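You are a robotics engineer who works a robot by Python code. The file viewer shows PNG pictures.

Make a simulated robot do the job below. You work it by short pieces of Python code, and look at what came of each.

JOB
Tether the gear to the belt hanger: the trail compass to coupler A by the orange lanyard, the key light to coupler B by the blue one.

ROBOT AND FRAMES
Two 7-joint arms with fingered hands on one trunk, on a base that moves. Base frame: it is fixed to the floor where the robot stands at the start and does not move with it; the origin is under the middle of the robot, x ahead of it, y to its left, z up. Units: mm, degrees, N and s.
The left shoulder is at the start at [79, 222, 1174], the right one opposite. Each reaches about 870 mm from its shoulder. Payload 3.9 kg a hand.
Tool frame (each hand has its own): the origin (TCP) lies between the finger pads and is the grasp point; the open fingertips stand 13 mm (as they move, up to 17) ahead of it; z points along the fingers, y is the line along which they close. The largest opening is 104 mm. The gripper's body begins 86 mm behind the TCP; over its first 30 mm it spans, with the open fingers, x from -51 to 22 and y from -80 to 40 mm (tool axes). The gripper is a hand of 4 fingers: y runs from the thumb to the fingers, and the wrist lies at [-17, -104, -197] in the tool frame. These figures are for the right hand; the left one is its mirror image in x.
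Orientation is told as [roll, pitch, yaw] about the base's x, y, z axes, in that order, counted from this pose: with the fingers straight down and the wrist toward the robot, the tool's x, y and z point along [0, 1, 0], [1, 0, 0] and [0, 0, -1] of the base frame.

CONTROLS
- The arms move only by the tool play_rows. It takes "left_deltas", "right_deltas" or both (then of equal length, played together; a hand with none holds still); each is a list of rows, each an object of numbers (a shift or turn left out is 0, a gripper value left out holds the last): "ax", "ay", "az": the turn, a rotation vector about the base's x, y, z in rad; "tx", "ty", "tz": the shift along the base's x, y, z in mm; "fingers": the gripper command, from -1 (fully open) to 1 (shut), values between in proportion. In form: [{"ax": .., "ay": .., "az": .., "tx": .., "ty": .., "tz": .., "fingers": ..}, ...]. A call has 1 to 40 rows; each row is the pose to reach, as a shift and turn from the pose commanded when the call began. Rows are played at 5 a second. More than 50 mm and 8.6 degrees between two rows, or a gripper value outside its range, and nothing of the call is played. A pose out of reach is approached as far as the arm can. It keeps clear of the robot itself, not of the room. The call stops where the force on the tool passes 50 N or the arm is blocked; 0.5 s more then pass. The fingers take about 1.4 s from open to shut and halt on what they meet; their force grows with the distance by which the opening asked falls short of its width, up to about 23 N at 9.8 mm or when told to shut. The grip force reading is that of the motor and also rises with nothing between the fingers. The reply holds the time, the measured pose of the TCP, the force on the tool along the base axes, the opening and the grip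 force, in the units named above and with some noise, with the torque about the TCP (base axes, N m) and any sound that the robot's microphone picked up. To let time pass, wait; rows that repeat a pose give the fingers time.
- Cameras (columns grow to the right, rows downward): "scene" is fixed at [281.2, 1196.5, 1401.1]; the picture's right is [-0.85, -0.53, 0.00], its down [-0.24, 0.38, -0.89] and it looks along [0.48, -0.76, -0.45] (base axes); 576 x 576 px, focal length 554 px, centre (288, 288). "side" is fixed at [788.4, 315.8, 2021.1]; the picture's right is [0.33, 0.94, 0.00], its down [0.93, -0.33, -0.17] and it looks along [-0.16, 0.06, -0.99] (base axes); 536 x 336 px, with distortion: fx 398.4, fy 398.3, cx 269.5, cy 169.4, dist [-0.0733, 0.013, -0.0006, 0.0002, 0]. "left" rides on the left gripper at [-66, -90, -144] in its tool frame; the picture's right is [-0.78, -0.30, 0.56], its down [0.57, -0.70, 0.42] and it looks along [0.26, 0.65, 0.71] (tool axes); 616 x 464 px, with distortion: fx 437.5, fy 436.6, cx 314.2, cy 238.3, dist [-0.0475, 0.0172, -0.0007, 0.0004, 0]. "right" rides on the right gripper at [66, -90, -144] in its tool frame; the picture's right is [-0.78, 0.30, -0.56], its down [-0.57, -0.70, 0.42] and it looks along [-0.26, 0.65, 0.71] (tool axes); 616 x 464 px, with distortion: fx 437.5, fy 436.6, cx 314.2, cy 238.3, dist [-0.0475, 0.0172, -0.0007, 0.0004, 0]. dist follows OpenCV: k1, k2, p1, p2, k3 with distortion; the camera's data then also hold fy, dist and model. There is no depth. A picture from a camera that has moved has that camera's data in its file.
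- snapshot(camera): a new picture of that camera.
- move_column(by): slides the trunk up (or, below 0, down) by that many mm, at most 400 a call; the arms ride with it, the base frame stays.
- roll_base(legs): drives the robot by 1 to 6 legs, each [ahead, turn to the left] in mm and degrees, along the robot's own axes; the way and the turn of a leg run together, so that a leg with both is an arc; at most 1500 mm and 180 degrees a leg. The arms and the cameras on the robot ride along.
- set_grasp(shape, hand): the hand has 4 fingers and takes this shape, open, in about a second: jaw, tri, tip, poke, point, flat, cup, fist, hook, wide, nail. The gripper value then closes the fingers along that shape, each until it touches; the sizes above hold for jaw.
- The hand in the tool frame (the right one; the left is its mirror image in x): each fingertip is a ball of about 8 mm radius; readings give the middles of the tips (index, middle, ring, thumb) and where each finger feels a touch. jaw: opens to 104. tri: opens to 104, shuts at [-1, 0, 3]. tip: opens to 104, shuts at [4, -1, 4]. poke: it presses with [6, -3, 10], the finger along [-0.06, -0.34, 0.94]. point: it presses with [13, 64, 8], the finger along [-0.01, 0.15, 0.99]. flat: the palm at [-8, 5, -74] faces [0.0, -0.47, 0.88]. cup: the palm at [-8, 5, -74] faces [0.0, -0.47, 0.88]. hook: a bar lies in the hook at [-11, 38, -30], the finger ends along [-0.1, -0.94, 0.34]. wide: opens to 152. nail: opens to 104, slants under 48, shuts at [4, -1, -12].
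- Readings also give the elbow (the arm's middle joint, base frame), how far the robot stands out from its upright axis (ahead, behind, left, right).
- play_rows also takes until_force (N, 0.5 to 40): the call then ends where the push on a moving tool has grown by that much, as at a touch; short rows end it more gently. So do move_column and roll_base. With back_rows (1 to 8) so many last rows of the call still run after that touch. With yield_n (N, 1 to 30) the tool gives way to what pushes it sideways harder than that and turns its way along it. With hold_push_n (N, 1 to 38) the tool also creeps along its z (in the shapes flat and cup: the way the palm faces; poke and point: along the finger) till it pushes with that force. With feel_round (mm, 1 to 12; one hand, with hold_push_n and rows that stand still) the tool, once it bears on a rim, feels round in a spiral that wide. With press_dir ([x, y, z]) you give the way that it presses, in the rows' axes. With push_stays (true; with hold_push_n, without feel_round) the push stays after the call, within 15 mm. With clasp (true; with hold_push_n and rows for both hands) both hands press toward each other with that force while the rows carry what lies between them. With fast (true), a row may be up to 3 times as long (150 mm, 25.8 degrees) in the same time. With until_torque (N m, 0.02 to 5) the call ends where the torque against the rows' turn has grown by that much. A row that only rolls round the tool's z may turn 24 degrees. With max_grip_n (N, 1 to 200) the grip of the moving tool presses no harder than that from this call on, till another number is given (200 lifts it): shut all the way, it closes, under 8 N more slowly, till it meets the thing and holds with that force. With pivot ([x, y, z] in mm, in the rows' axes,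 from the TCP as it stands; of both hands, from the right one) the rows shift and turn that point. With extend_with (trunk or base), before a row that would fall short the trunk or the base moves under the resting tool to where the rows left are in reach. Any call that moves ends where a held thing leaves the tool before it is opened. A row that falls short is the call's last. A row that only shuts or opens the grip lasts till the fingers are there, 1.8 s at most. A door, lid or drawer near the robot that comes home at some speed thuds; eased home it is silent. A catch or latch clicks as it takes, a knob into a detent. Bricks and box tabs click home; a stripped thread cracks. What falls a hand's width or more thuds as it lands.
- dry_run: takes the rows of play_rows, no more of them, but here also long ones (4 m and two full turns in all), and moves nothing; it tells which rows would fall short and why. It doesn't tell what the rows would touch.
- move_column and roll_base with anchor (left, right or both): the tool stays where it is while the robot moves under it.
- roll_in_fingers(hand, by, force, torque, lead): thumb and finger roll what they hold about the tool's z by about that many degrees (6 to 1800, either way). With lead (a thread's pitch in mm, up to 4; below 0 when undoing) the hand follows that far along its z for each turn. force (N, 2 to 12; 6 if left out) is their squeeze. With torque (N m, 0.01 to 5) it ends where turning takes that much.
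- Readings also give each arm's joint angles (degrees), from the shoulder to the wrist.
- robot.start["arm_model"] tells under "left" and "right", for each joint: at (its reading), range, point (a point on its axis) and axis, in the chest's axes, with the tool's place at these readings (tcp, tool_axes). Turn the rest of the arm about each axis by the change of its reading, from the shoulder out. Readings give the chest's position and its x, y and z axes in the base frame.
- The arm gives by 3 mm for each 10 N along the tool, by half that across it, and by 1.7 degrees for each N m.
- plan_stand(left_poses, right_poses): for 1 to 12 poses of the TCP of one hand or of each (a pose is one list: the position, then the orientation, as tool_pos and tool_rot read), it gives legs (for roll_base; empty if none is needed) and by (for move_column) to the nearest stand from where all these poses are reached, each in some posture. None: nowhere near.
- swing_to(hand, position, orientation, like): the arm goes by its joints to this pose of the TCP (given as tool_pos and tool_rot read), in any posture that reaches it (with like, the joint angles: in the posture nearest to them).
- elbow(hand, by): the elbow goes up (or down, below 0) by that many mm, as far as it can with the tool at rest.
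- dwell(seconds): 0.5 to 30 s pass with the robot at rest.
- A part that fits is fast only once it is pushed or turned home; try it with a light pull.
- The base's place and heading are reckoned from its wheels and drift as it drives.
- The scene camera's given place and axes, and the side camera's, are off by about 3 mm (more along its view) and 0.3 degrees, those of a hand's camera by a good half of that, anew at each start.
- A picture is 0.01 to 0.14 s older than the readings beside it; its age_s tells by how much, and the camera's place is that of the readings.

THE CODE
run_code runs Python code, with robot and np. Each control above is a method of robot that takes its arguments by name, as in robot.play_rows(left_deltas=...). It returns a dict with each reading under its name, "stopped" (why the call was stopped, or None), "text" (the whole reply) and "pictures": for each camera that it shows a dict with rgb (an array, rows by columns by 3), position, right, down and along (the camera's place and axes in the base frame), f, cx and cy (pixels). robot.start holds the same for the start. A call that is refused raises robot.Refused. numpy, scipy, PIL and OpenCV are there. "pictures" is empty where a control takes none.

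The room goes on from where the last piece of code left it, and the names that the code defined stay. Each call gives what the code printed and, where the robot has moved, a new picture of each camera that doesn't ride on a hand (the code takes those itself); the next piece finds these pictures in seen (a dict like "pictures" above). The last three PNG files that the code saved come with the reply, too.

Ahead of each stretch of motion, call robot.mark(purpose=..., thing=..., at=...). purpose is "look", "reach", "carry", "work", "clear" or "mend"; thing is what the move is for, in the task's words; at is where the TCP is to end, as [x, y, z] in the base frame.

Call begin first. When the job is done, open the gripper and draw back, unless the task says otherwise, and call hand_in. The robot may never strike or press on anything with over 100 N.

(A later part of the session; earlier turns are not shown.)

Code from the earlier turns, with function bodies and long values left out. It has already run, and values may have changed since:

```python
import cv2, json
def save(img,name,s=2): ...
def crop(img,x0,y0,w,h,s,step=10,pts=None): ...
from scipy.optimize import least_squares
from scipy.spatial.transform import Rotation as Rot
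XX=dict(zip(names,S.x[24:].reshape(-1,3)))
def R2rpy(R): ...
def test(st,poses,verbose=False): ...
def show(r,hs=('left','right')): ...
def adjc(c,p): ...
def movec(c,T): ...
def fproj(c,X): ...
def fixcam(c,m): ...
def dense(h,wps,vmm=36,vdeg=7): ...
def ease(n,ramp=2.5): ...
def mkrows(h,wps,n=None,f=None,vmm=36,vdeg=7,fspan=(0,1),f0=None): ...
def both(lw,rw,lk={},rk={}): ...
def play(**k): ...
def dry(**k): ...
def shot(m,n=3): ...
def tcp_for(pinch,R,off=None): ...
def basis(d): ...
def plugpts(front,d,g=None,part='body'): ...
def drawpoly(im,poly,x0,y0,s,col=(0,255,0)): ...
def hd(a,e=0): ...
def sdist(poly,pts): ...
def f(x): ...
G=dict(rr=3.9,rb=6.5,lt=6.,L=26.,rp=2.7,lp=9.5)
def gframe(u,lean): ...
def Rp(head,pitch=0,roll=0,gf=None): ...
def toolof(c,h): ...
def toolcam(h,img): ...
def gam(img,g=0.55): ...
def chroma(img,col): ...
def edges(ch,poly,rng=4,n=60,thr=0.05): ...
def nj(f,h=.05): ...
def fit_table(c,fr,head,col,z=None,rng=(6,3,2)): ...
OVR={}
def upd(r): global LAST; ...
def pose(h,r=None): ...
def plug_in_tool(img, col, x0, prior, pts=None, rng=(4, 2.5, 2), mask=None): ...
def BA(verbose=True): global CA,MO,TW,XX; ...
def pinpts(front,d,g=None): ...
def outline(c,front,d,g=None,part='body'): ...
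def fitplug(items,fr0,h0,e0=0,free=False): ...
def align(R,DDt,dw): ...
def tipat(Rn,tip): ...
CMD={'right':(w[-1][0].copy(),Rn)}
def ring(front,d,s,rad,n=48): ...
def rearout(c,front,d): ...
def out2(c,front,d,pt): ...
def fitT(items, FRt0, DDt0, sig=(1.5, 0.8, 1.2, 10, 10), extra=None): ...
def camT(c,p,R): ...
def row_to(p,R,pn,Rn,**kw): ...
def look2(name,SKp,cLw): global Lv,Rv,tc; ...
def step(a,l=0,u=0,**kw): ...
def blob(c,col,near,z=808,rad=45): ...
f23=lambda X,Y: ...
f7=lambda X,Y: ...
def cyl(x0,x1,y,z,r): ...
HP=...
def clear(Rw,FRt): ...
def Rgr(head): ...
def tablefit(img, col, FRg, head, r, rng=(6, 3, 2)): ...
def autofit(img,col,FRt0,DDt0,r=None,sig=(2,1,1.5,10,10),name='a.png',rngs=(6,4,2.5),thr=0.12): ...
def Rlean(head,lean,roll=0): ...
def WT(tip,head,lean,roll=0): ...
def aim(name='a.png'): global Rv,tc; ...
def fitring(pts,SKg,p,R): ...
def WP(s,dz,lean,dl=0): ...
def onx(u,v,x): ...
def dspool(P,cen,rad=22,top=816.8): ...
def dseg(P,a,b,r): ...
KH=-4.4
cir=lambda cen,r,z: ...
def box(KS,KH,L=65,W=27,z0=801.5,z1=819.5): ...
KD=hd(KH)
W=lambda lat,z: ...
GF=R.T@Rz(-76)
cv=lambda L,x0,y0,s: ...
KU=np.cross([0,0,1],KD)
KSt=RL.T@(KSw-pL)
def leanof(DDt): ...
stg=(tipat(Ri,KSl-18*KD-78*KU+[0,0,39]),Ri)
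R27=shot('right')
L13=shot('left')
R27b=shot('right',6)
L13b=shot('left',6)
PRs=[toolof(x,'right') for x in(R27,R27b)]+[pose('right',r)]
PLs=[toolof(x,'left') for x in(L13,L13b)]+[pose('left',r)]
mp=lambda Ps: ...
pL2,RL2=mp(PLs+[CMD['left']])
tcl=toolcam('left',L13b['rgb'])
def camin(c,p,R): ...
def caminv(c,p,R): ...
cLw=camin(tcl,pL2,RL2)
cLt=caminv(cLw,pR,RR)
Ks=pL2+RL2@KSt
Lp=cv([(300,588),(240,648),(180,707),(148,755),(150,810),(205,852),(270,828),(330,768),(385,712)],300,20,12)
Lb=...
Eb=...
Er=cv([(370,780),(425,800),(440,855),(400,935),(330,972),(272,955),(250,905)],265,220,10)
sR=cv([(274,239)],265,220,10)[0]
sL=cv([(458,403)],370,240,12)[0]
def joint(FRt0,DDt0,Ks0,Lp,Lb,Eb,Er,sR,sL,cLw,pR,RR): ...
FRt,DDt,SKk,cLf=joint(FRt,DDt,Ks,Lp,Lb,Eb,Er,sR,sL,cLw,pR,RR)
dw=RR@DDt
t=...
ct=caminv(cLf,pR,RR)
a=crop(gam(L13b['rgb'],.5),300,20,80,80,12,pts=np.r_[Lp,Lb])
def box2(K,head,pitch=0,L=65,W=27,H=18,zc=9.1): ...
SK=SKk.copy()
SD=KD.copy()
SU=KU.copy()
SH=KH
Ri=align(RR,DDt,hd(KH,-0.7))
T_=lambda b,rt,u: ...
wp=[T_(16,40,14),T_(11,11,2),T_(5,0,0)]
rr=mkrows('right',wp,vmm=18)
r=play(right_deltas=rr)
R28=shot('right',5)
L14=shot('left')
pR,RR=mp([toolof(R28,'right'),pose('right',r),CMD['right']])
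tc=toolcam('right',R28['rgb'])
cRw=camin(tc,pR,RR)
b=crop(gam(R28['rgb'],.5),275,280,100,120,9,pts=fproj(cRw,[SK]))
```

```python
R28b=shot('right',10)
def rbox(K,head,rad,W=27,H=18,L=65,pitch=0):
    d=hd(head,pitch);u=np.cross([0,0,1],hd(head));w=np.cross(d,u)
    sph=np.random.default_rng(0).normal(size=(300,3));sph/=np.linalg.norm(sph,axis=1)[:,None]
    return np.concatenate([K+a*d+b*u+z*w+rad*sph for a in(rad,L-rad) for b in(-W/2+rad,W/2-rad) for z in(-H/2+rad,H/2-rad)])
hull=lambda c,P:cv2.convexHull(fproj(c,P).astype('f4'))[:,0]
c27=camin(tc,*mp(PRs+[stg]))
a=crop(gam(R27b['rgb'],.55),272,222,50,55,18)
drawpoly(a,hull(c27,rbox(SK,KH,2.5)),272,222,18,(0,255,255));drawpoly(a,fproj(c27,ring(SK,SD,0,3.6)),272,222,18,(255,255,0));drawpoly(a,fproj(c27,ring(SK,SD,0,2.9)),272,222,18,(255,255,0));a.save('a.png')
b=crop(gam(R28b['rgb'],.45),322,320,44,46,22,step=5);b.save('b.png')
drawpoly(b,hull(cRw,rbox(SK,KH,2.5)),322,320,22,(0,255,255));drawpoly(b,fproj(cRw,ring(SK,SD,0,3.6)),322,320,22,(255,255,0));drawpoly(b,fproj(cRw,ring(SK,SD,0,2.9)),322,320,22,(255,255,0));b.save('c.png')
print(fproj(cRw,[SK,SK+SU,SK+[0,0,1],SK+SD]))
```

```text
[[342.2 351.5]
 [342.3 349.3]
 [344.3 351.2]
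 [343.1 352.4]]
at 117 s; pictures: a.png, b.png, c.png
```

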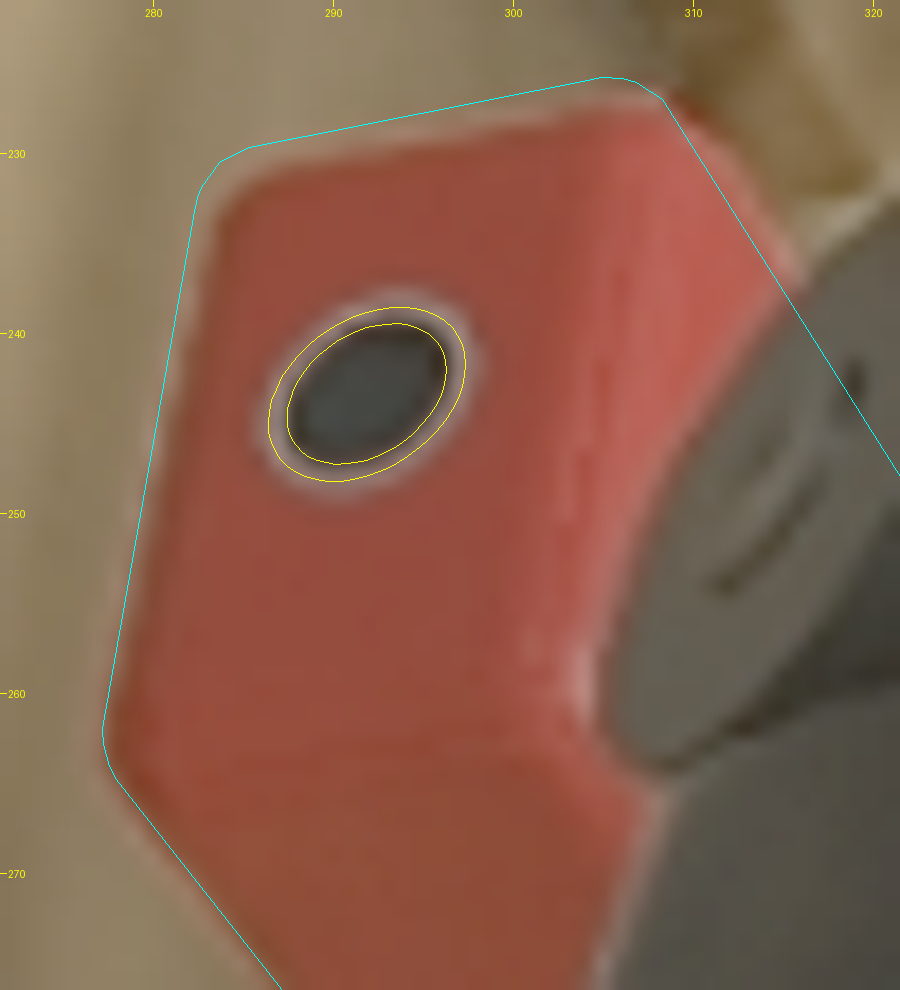

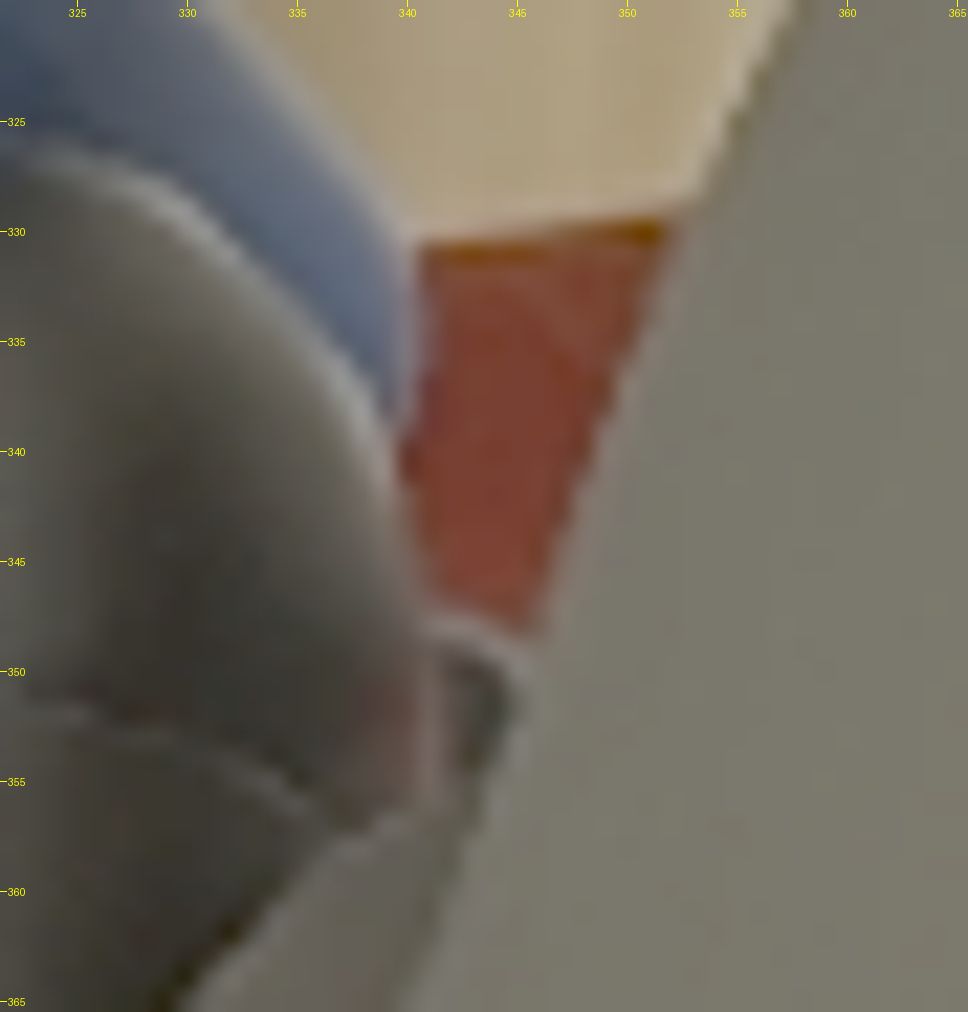

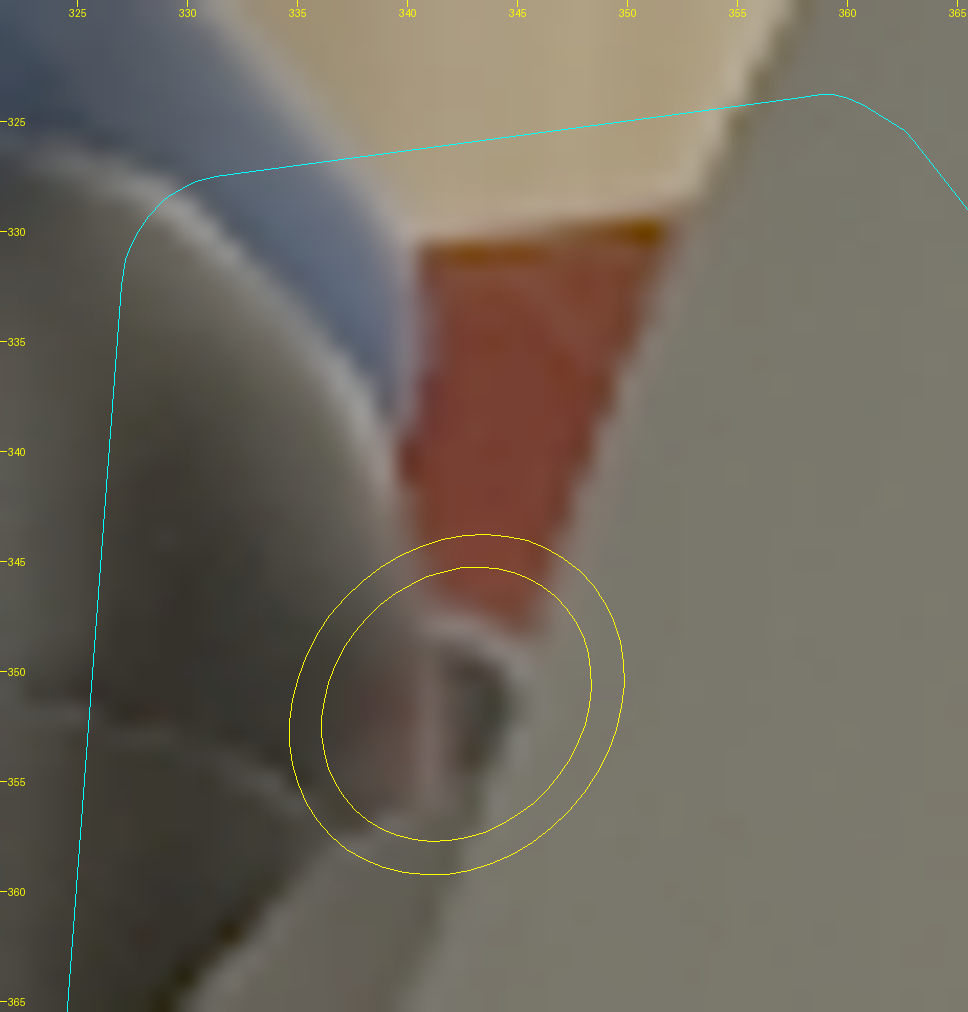

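```python
g=R28b['rgb'].astype(float)
print(np.round(g[344:356,339:349,2]).astype(int))
Pr=cv([(432,625),(465,630),(497,645),(517,668)],322,320,22);Pe=cv([(440,243),(550,232),(650,218)],322,320,22)
e27=sdist(hull(c27,rbox(SK,KH,2.5,W=25)),cv([(300,162),(420,138),(540,112)],272,222,18));print('edge residual with W=25',e27)
for rr_ in(3.3,3.6):
    def f(x):
        K=SK+x[0]*SD+x[1]*SU+[0,0,x[2]]
        return np.r_[sdist(hull(cRw,ring(K,SD,0,rr_)),Pr)/.4,sdist(hull(cRw,rbox(K,KH,2.5,W=25)),Pe)/.8,x/[1,1.5,1.5]]
    S=least_squares(f,np.array([0,-1,-1.]),jac=nj(f));print(rr_,S.x,S.fun.round(1))
Eb=cv([(432,262),(490,330),(550,400),(585,450),(592,500),(345,197),(300,178),(132,320),(142,375),(165,425),(200,462),(222,482)],275,280,9)
Er=cv([(240,166),(290,185),(302,235),(265,305),(195,335),(145,315),(128,270)],275,280,9)
F2,D2=fitT([(tc,'body',Eb),(tc,'rear',Er)],FRt,DDt,sig=(.5,.5,.6,3,4))
t=pR+RR@(F2+G['lp']*D2)-SK;print('tip rel',t@SD,t@SU,t[2],RR@D2)
```

```text
[[31 22  8  8  8  8  7  6 20 38]
 [28 26 14  9  8  7  8  7 27 39]
 [23 27 17  9  9  9  9 13 32 40]
 [20 25 26 21 15  9  9 20 39 38]
 [17 22 36 44 41 27 16 23 39 39]
 [14 17 22 21 28 46 42 36 39 39]
 [12 15 22 13  9 17 47 42 38 38]
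 [10 14 24 16 12  9 29 41 39 38]
 [11 13 25 16 11  9 26 41 39 37]
 [13 16 28 17  9 14 42 40 38 37]
 [14 17 29 16  7 21 43 38 38 37]
 [14 18 29 21 17 34 39 38 37 37]]
edge residual with W=25 [0.2 0.1 0. ]
3.3 [-0.  -1.4 -1.3] [ 0.4  0.1 -0.2  0.1 -0.4 -0.2 -0.2 -0.  -0.9 -0.9]
3.6 [-0.2 -1.6 -1.6] [ 0.9  0.3 -0.3 -0.2 -0.7 -0.5 -0.5 -0.2 -1.1 -1.1]
change [-0.1 -0.2 -0.2 -0.4  0.1] abs yaw,pitch [-0.1  2.8] sd [0.4 0.3 0.2 1.2 0.8] maxres 1.1
tip rel -5.295593613701784 -0.21457024118343562 -0.93056551695895 [ 1.  -0.1 -0. ]
at 117 s; pictures: none, as the robot has not moved
```

```python
FRt,DDt=F2,D2;SK=SK-1.35*SU+[0,0,-1.3]
rows=[step(1.5,-.8,-.3)]+[step(a,-1.15,-.4) for a in(3.5,5.5,7.5,9.5,11.5,13.5,15)]
robot.mark(purpose='work',thing='blue lanyard plug into the key light',at=[float(v) for v in pR+15*SD])
p_before=pR.copy()
r=play(right_deltas=rows,until_force=3)
R29=shot('right',5);L15=shot('left')
print('left',r['left_tool_pos'],r['left_wrist_force'],toolof(L15,'left')[0])
pR,RR=mp([toolof(R29,'right'),pose('right',r)]);t=pR+RR@(FRt+G['lp']*DDt)-SK;print('tip rel',t@SD,t@SU,t[2])
tc=toolcam('right',R29['rgb']);cRw=camin(tc,pR,RR)
save(np.hstack([L15['rgb'],R29['rgb']]),'c.png',1.5)
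b=crop(gam(R29['rgb'],.5),275,280,100,120,9)
for pt in['body','pin','rear']: drawpoly(b,out2(tc,FRt,DDt,pt),275,280,9,(0,255,255))
drawpoly(b,hull(cRw,rbox(SK,KH,2.5,W=25)),275,280,9,(255,255,0)).save('a.png')
```

```text
t 119.1 stopped stopped in row 7 (right hand): the force on the tool changed by as much as was asked; the commanded pose now lies on the row's line, as far along as the tool got base [303.9, 567.9, -0.2] chest [308.1, 570.1, 1291.4]
right [827.9, 508.3, 843.6] [-29.2, -9.3, 76.0] F [-0.6, -0.1, -0.9] M [-0.02, -0.01, -0.01] gap 6.9 g 10.4 
   tips [[7.6, 9.2, -12.2], [-10.9, -2.3, -57.7], [-29.6, -4.1, -65.1], [0.3, -13.8, -13.1]] q [31.6, 53.7, -76.8, 102.4, -7.8, -15.8, 27.4]
  >> left_touch: [[-9.8, 15.8, 3.9], [10.5, 15.6, 4.0], -, [-0.4, -13.2, 3.0]] | right_touch: [[3.7, 3.7, -7.6], -, -, [2.4, -8.4, -9.8]] | right joints allow a turn about the tool's z of: [70.0, -90.0] | stopped in row 7 (right hand): the force on the tool changed by as much as was asked; the commanded pose now lies on the row's line, as far along as the tool got
left [884.7, 502.6, 855.5] [-0.3, 0.2, -1.7] [884.6 501.1 856.3]
tip rel 5.282712565129604 -0.7821167441434766 0.5695408825986306
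at 119 s; pictures: scene, side, c.png, a.png
```

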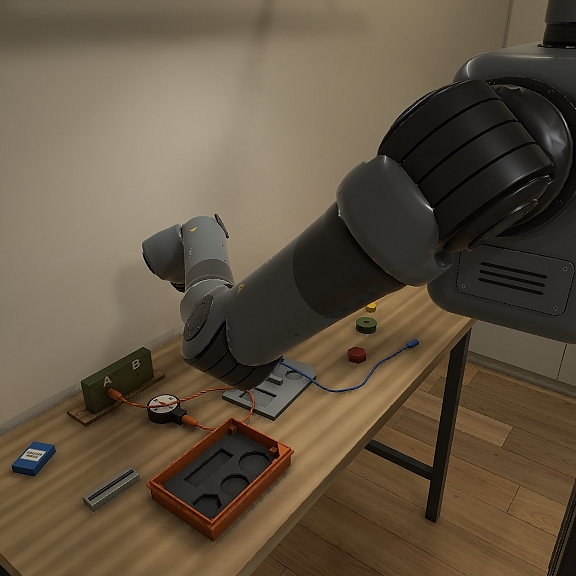

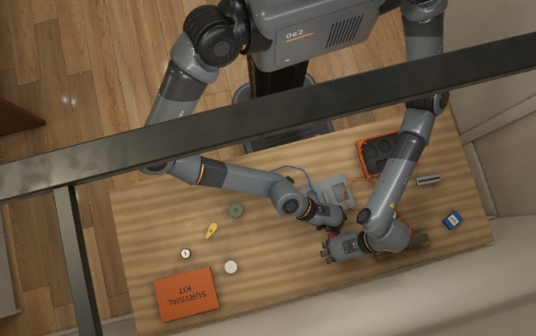

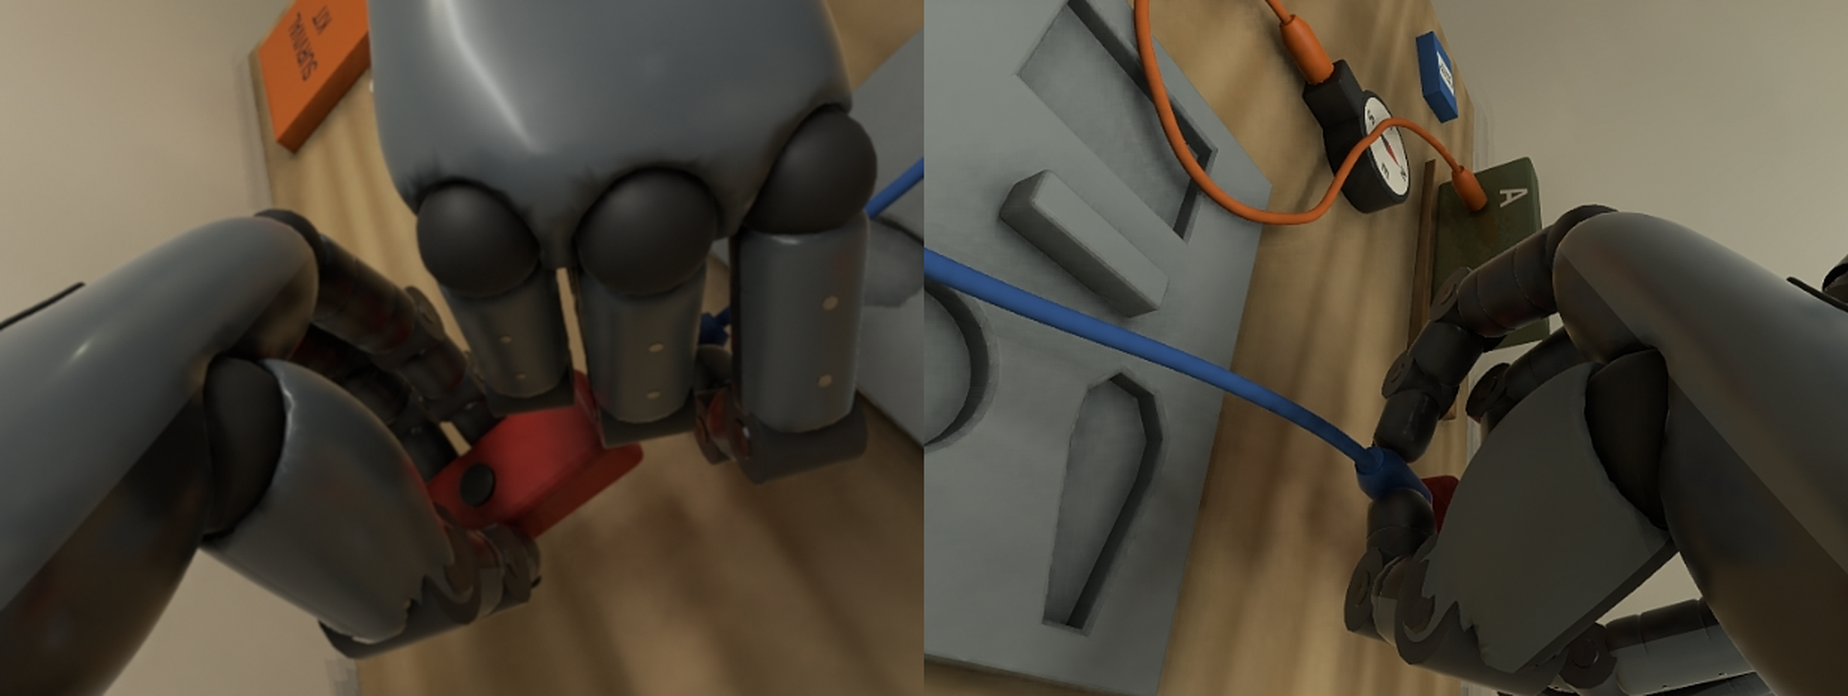

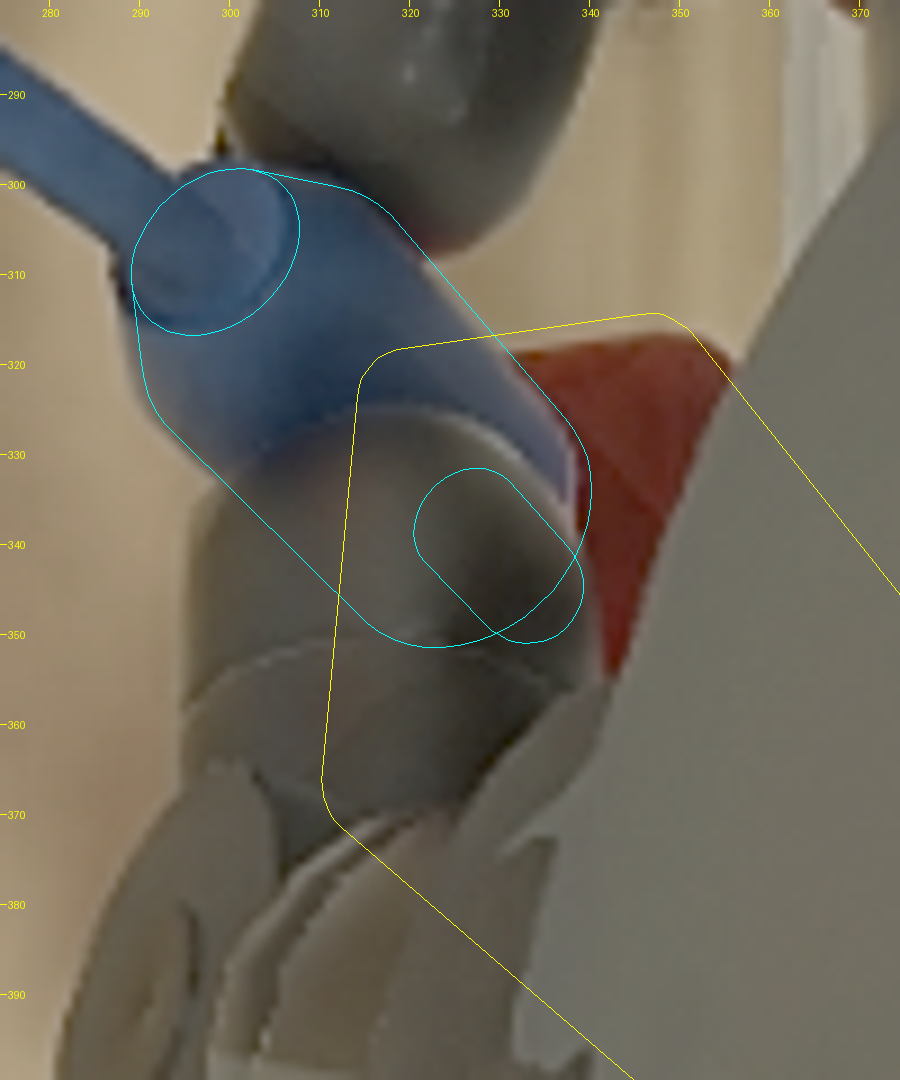

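```python
for k,P in HP.items():
    Q=pR+P@RR.T-SK;i=np.argmax(Q@SD);print(k,np.round([Q[i]@SD,Q[i]@SU,Q[i][2]],1),'zmin',Q[:,2].min().round(1))
pl,Rl=pose('left',r)
for t in list(r['left_fingertips'])+[[-22,40,-86],[-22,0,-86],[-25,60,-50]]:
    q=pl+Rl@np.array(t,float)-SK;print('left',np.round([q@SD,q@SU,q[2]],1))
```

```text
midPIP [-0.5 21.9 27.9] zmin 18.8
midDIP [-7.8 -1.9 29.2] zmin 20.7
ringPIP [13.1  8.5 40.8] zmin 31.8
ringDIP [  4.4 -13.6  43.8] zmin 34.8
idxDIP [-11.1  31.4  10.9] zmin 2.0
thIP [-12.9 -34.5   4.4] zmin -6.6
knuck [-2.5 16.7 82.4] zmin 71.8
left [ 37.  -19.9   3.7]
left [ 57.1 -19.2   4.5]
left [ 76.4 -13.1  11.4]
left [46.1 20.4  5.3]
left [ 13.7 -39.5  90.5]
left [13.7  0.5 90.5]
left [ 15.1 -59.4  54.3]
at 119 s; pictures: none, as the robot has not moved
```

```python
rows=[step(a) for a in(1,3,5,7,9,11,13,15,17)]
robot.mark(purpose='work',thing='blue lanyard plug into the key light',at=[float(v) for v in pR+12*SD])
p_in0=pR.copy();pl0=pose('left',r)[0]
r=play(right_deltas=rows,left_deltas=[dict(tz=0)]*len(rows),until_force=13,max_grip_n=20)
R30=shot('right',5);L16=shot('left')
pR,RR=mp([toolof(R30,'right'),pose('right',r)]);pl=mp([toolof(L16,'left'),pose('left',r)])[0]
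print('right moved',(pR-p_in0)@SD,(pR-p_in0)@SU,(pR-p_in0)[2],'left moved',pl-pl0)
tc=toolcam('right',R30['rgb'])
save(np.hstack([L16['rgb'],R30['rgb']]),'c.png',1.5)
b=crop(gam(R30['rgb'],.5),275,280,100,120,9)
for pt in['body','rear']: drawpoly(b,out2(tc,FRt,DDt,pt),275,280,9,(0,255,255))
b.save('a.png')
```

```text
t 121.3 stopped None base [303.9, 567.9, -0.2] chest [308.3, 570.3, 1291.4]
left [888.8, 501.0, 857.8] [7.4, -0.1, -94.1] F [10.6, -2.0, -0.3] M [-0.01, -0.09, 0.07] gap 21.5 g 16.2 
   tips [[-8.1, 18.9, 3.6], [10.7, 19.9, 4.6], [31.1, 12.9, 1.3], [1.6, -18.3, 2.7]] q [42.0, 12.5, -44.7, 70.6, 63.1, -62.4, -55.5]
right [840.8, 507.5, 843.5] [-28.9, -9.3, 76.2] F [-10.9, 2.3, -0.7] M [-0.02, -0.02, -0.02] gap 6.8 g 20.3 
   tips [[7.6, 9.2, -12.2], [-10.9, -2.3, -57.7], [-29.6, -4.1, -65.1], [1.2, -14.1, -12.9]] q [33.8, 53.0, -77.8, 100.4, -5.7, -14.5, 27.2]
  >> left_touch: [[-7.9, 13.6, 4.5], [11.6, 15.1, 4.4], [22.9, 13.6, -0.7], [0.8, -14.1, 2.6]] | right_touch: [[3.5, 3.8, -5.8], -, -, [2.2, -8.5, -6.3]] | left joints allow a turn about the tool's z of: [40.0, -70.0] | right joints allow a turn about the tool's z of: [70.0, -90.0]
right moved 11.966994299120252 1.906992328453095 0.07132582664235088 left moved [ 3.5 -0.8  2.3]
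at 121 s; pictures: scene, side, c.png, a.png
```

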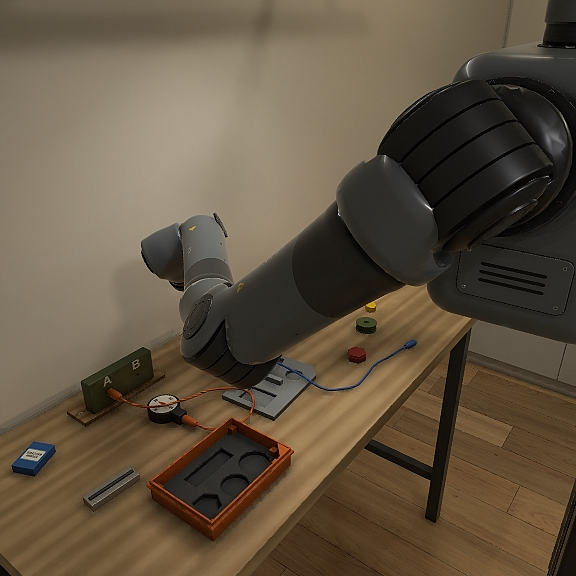

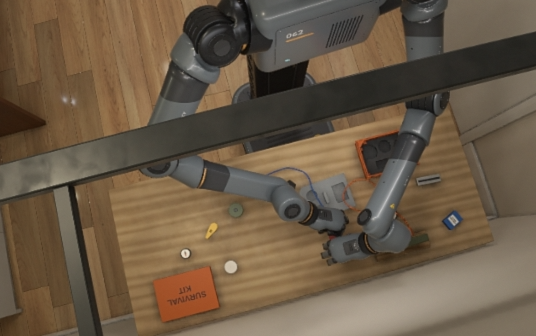

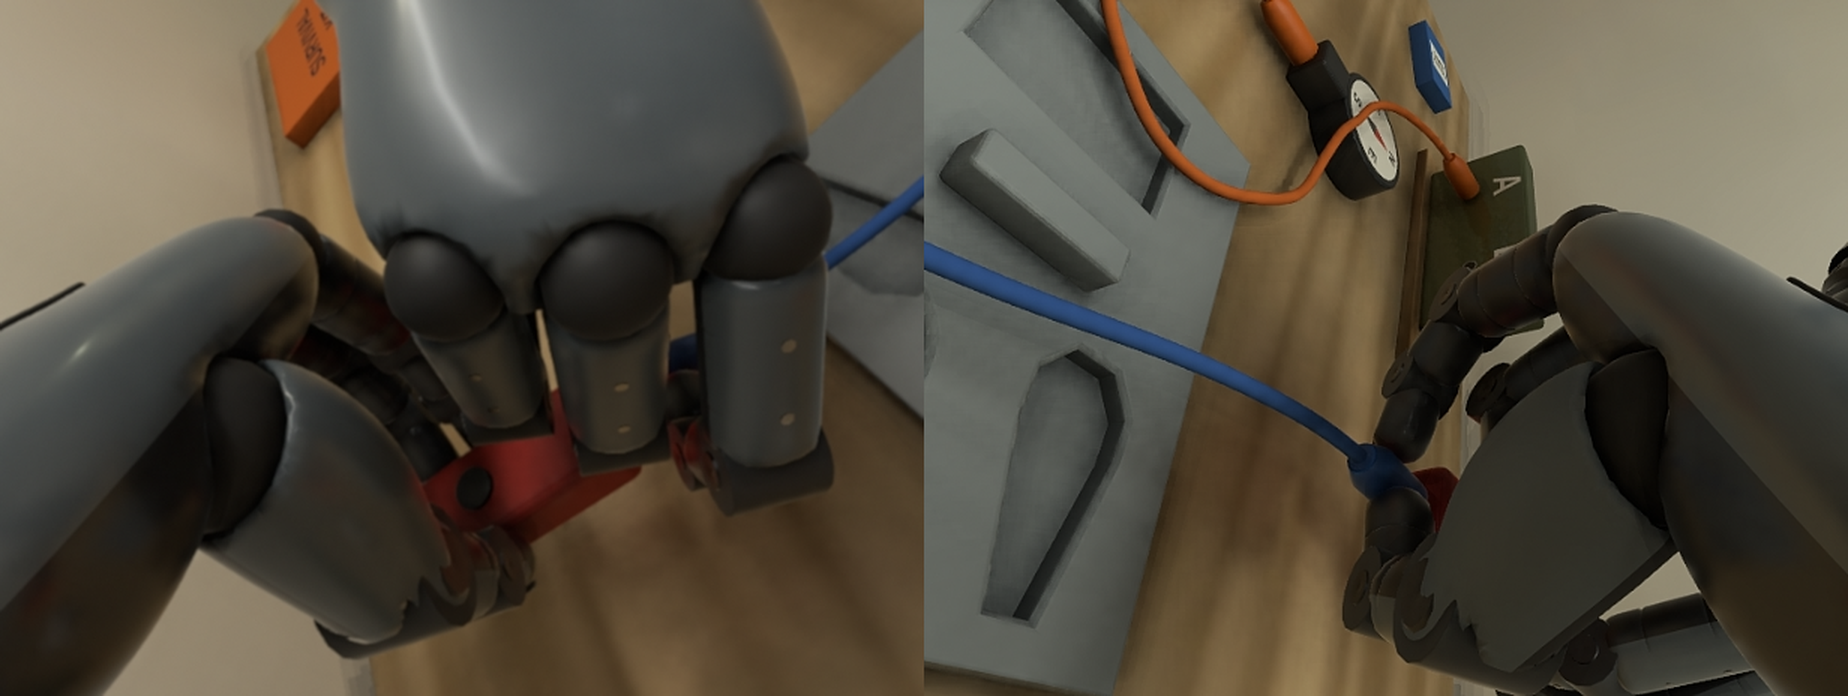

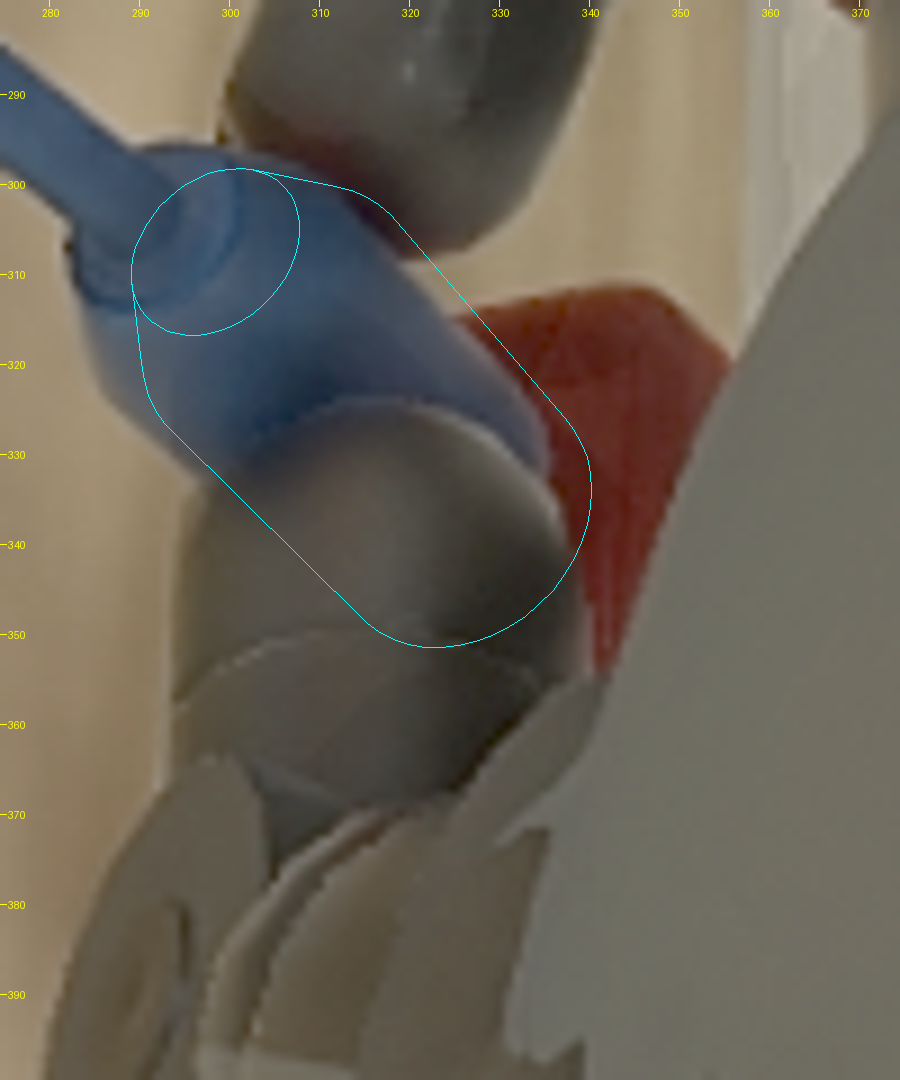

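```python
rows=[step(a) for a in(1.2,2.5,3.8,5)]
robot.mark(purpose='work',thing='blue lanyard plug into the key light',at=[float(v) for v in pR+3*SD])
r=play(right_deltas=rows,until_force=4.5)
R31=shot('right',5);L17=shot('left')
print('left',r['left_tool_pos'],r['left_wrist_force'],r['left_fingertips'])
pR,RR=mp([toolof(R31,'right'),pose('right',r)]);pl=mp([toolof(L17,'left'),pose('left',r)])[0]
print('right moved',(pR-p_in0)@SD,(pR-p_in0)@SU,(pR-p_in0)[2],'left moved',pl-pl0)
save(np.hstack([L17['rgb'],R31['rgb']]),'c.png',1.5)
b=crop(gam(R31['rgb'],.5),275,280,100,120,9)
for pt in['body','rear']: drawpoly(b,out2(tc,FRt,DDt,pt),275,280,9,(0,255,255))
b.save('a.png')
```

```text
t 122.4 stopped None base [303.9, 567.9, -0.2] chest [308.3, 570.3, 1291.4]
right [845.2, 508.2, 843.0] [-28.9, -9.3, 76.2] F [-11.3, 2.6, -0.2] M [0.02, -0.06, 0.03] gap 6.6 g 20.2 
   tips [[7.6, 9.2, -12.2], [-10.9, -2.3, -57.7], [-29.6, -4.1, -65.1], [1.2, -14.1, -12.9]] q [34.6, 52.7, -78.1, 99.5, -5.1, -14.1, 27.1]
  >> left_touch: [[-8.1, 13.9, 4.3], [11.0, 16.0, 4.5], [23.6, 13.6, 0.3], [0.1, -14.4, 2.8]] | right_touch: [[2.8, 4.3, -6.1], -, -, [1.9, -8.5, -6.4]] | right joints allow a turn about the tool's z of: [70.0, -90.0] | heard: snap
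left [889.0, 501.2, 858.0] [10.7, -2.2, 0.9] [[-8.1, 18.9, 3.6], [10.7, 19.9, 4.6], [31.1, 12.9, 1.3], [1.6, -18.3, 2.7]]
right moved 16.55059976017809 1.8322901742603117 -0.11697846883646434 left moved [ 3.8 -0.6  2.5]
at 122 s; pictures: scene, side, c.png, a.png
```

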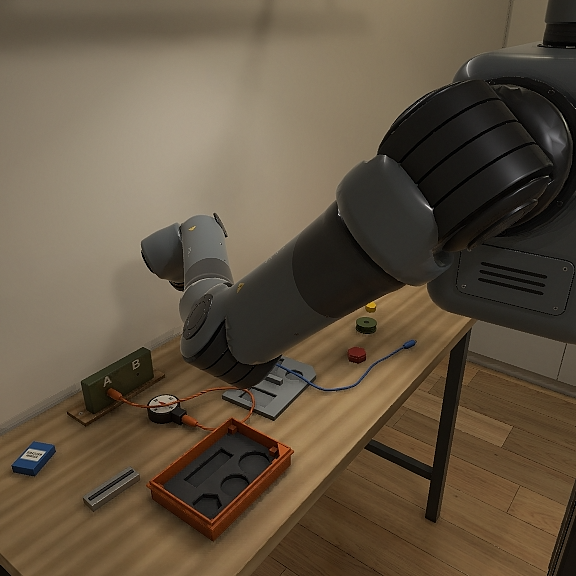

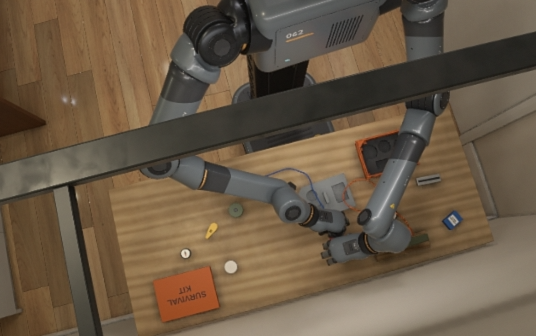

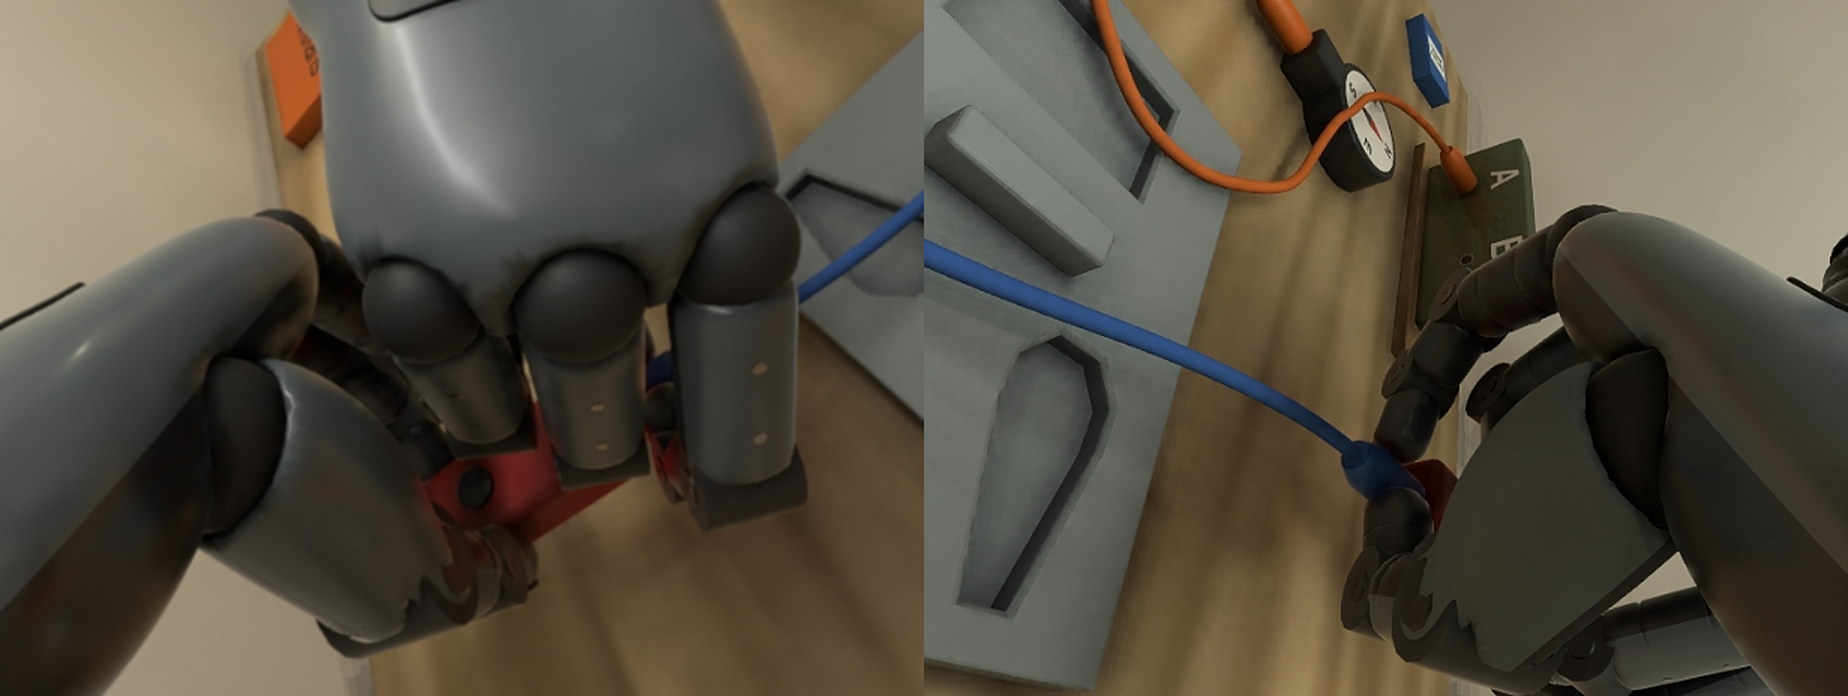

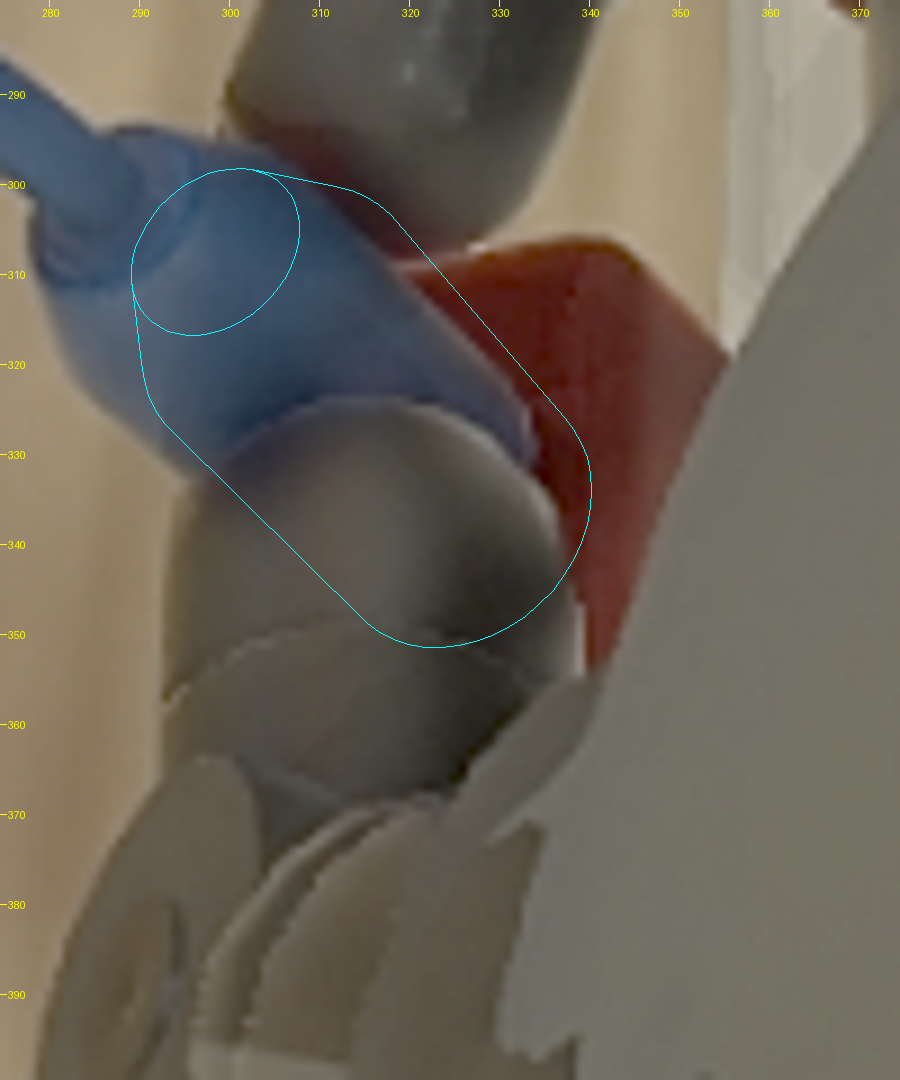

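```python
rows=[step(-a) for a in(3,7,11,13.5,15,15,15)]
robot.mark(purpose='work',thing='blue lanyard plug in the key light (light pull)',at=[float(v) for v in pR-9*SD])
r=play(right_deltas=rows)
R32=shot('right',5);L18=shot('left')
print('left',r['left_tool_pos'],r['left_wrist_force'],r['left_fingertips'])
pR,RR=mp([toolof(R32,'right'),pose('right',r)]);pl=mp([toolof(L18,'left'),pose('left',r)])[0]
print('right moved',(pR-p_in0)@SD,(pR-p_in0)@SU,(pR-p_in0)[2],'left moved',pl-pl0)
save(np.hstack([L18['rgb'],R32['rgb']]),'c.png',1.5)
b=crop(gam(R32['rgb'],.5),275,280,100,120,9)
for pt in['body','rear']: drawpoly(b,out2(tc,FRt,DDt,pt),275,280,9,(0,255,255))
b.save('a.png')
```

```text
t 124.3 stopped None base [303.9, 567.9, -0.2] chest [308.3, 570.3, 1291.4]
right [835.9, 505.7, 842.8] [-29.2, -9.3, 76.1] F [2.6, -0.1, 0.6] M [0.03, 0.01, 0.0] gap 5.2 g 18.8 
   tips [[7.6, 7.8, -12.1], [-10.9, -2.3, -57.7], [-29.6, -4.1, -65.1], [-1.4, -13.9, -11.6]] q [32.7, 53.4, -77.2, 101.3, -6.5, -15.2, 27.0]
  >> left_mean force: [-2.36, 0.16, -0.21] | left_touch: [[-8.6, 13.6, 4.1], [11.6, 13.9, 4.0], -, [-1.4, -13.7, 2.7]] | right_mean force: [2.57, -0.37, 0.06] | right_touch: [[3.0, 3.9, -4.6], -, -, [2.2, -8.9, -5.7]] | right joints allow a turn about the tool's z of: [70.0, -90.0]
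left [884.1, 502.7, 854.7] [-3.1, 0.0, -0.7] [[-9.0, 18.9, 3.9], [10.5, 19.7, 4.3], [31.5, 12.7, 0.5], [-0.8, -20.6, 3.2]]
right moved 7.443724266416905 -0.4837212842520525 -0.7359717366895211 left moved [-1.3  0.1  0.2]
at 124 s; pictures: scene, side, c.png, a.png
```

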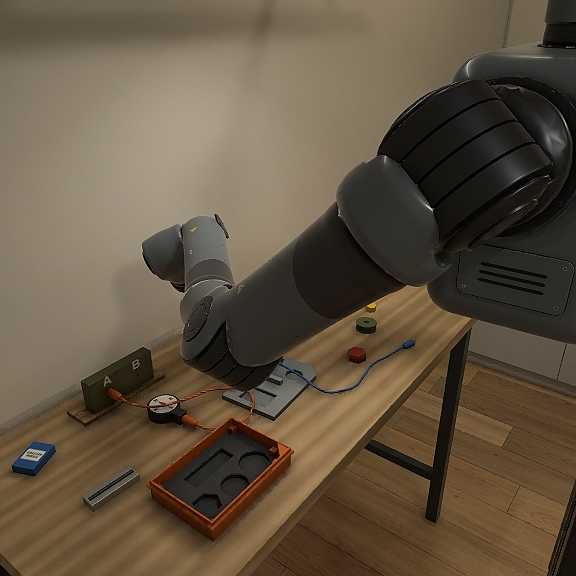

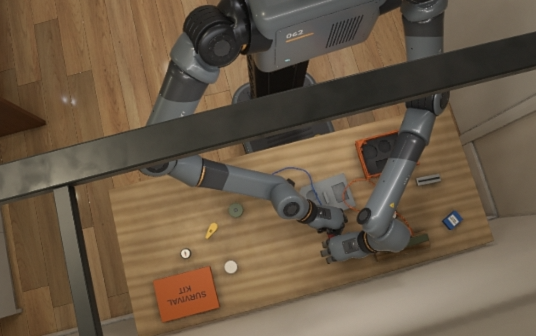

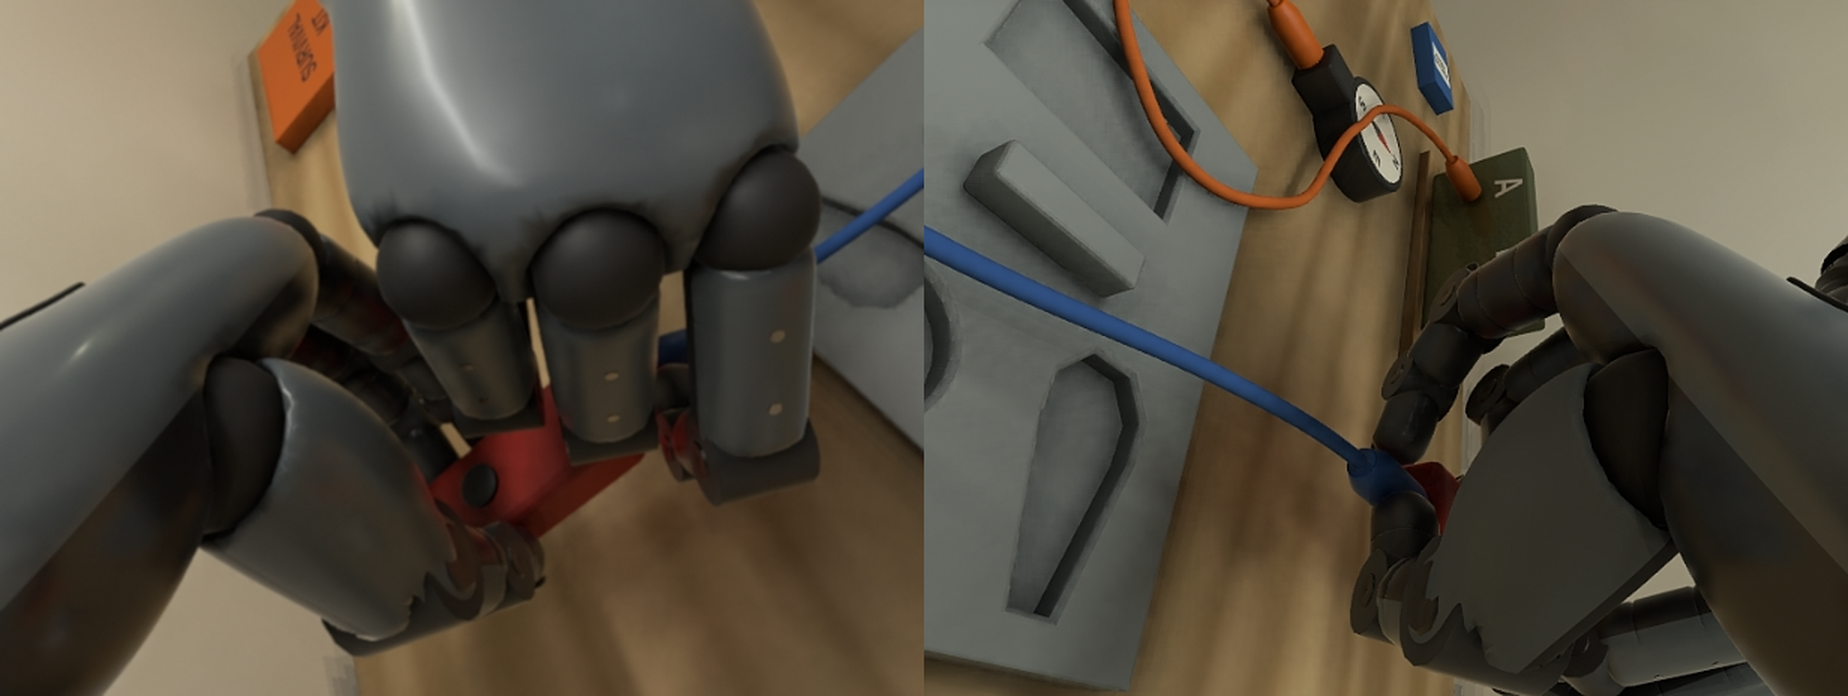

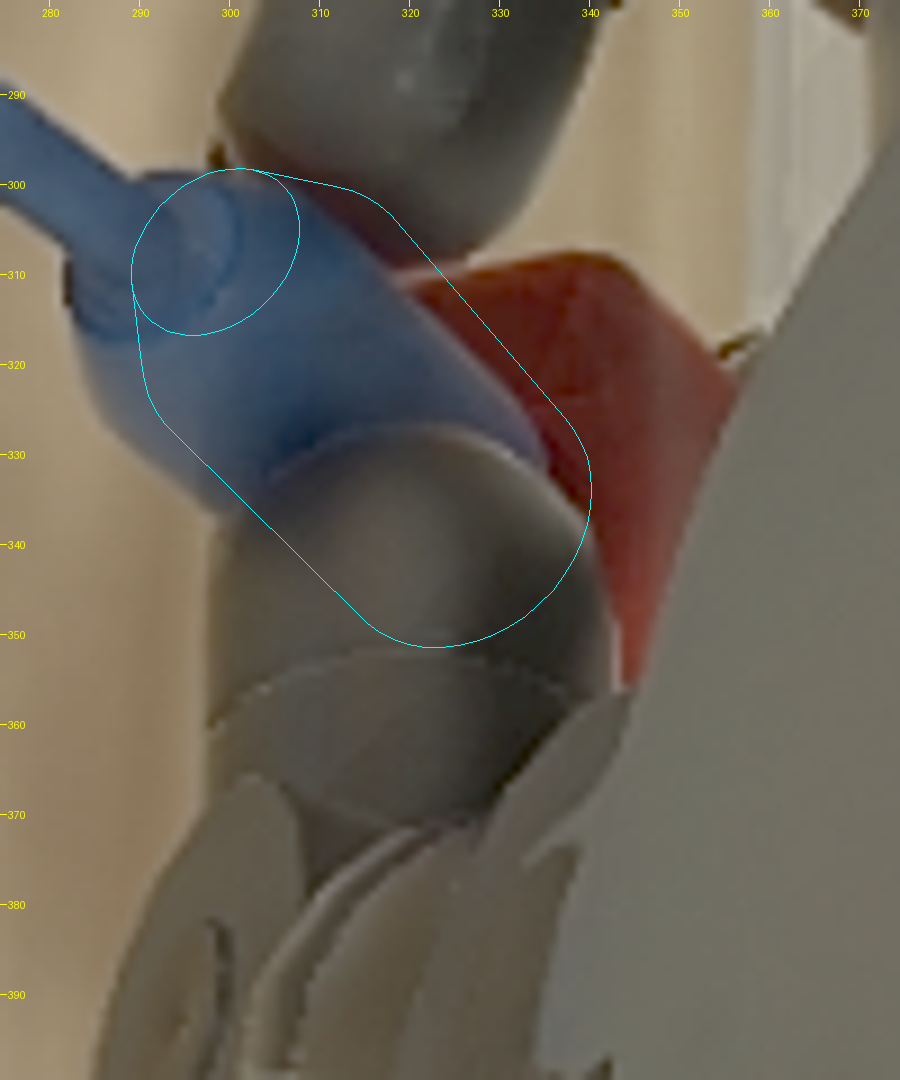

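```python
S1=shot('scene',8);D1=shot('side',6)
cs=fixcam(S1,'sc');cd=fixcam(D1,'sd')
crop(gam(S1['rgb'],.8),340,305,100,95,10).save('a.png')
crop(gam(D1['rgb'],.8),200,140,150,110,7).save('b.png')
```

```text
at 124 s; pictures: a.png, b.png
```

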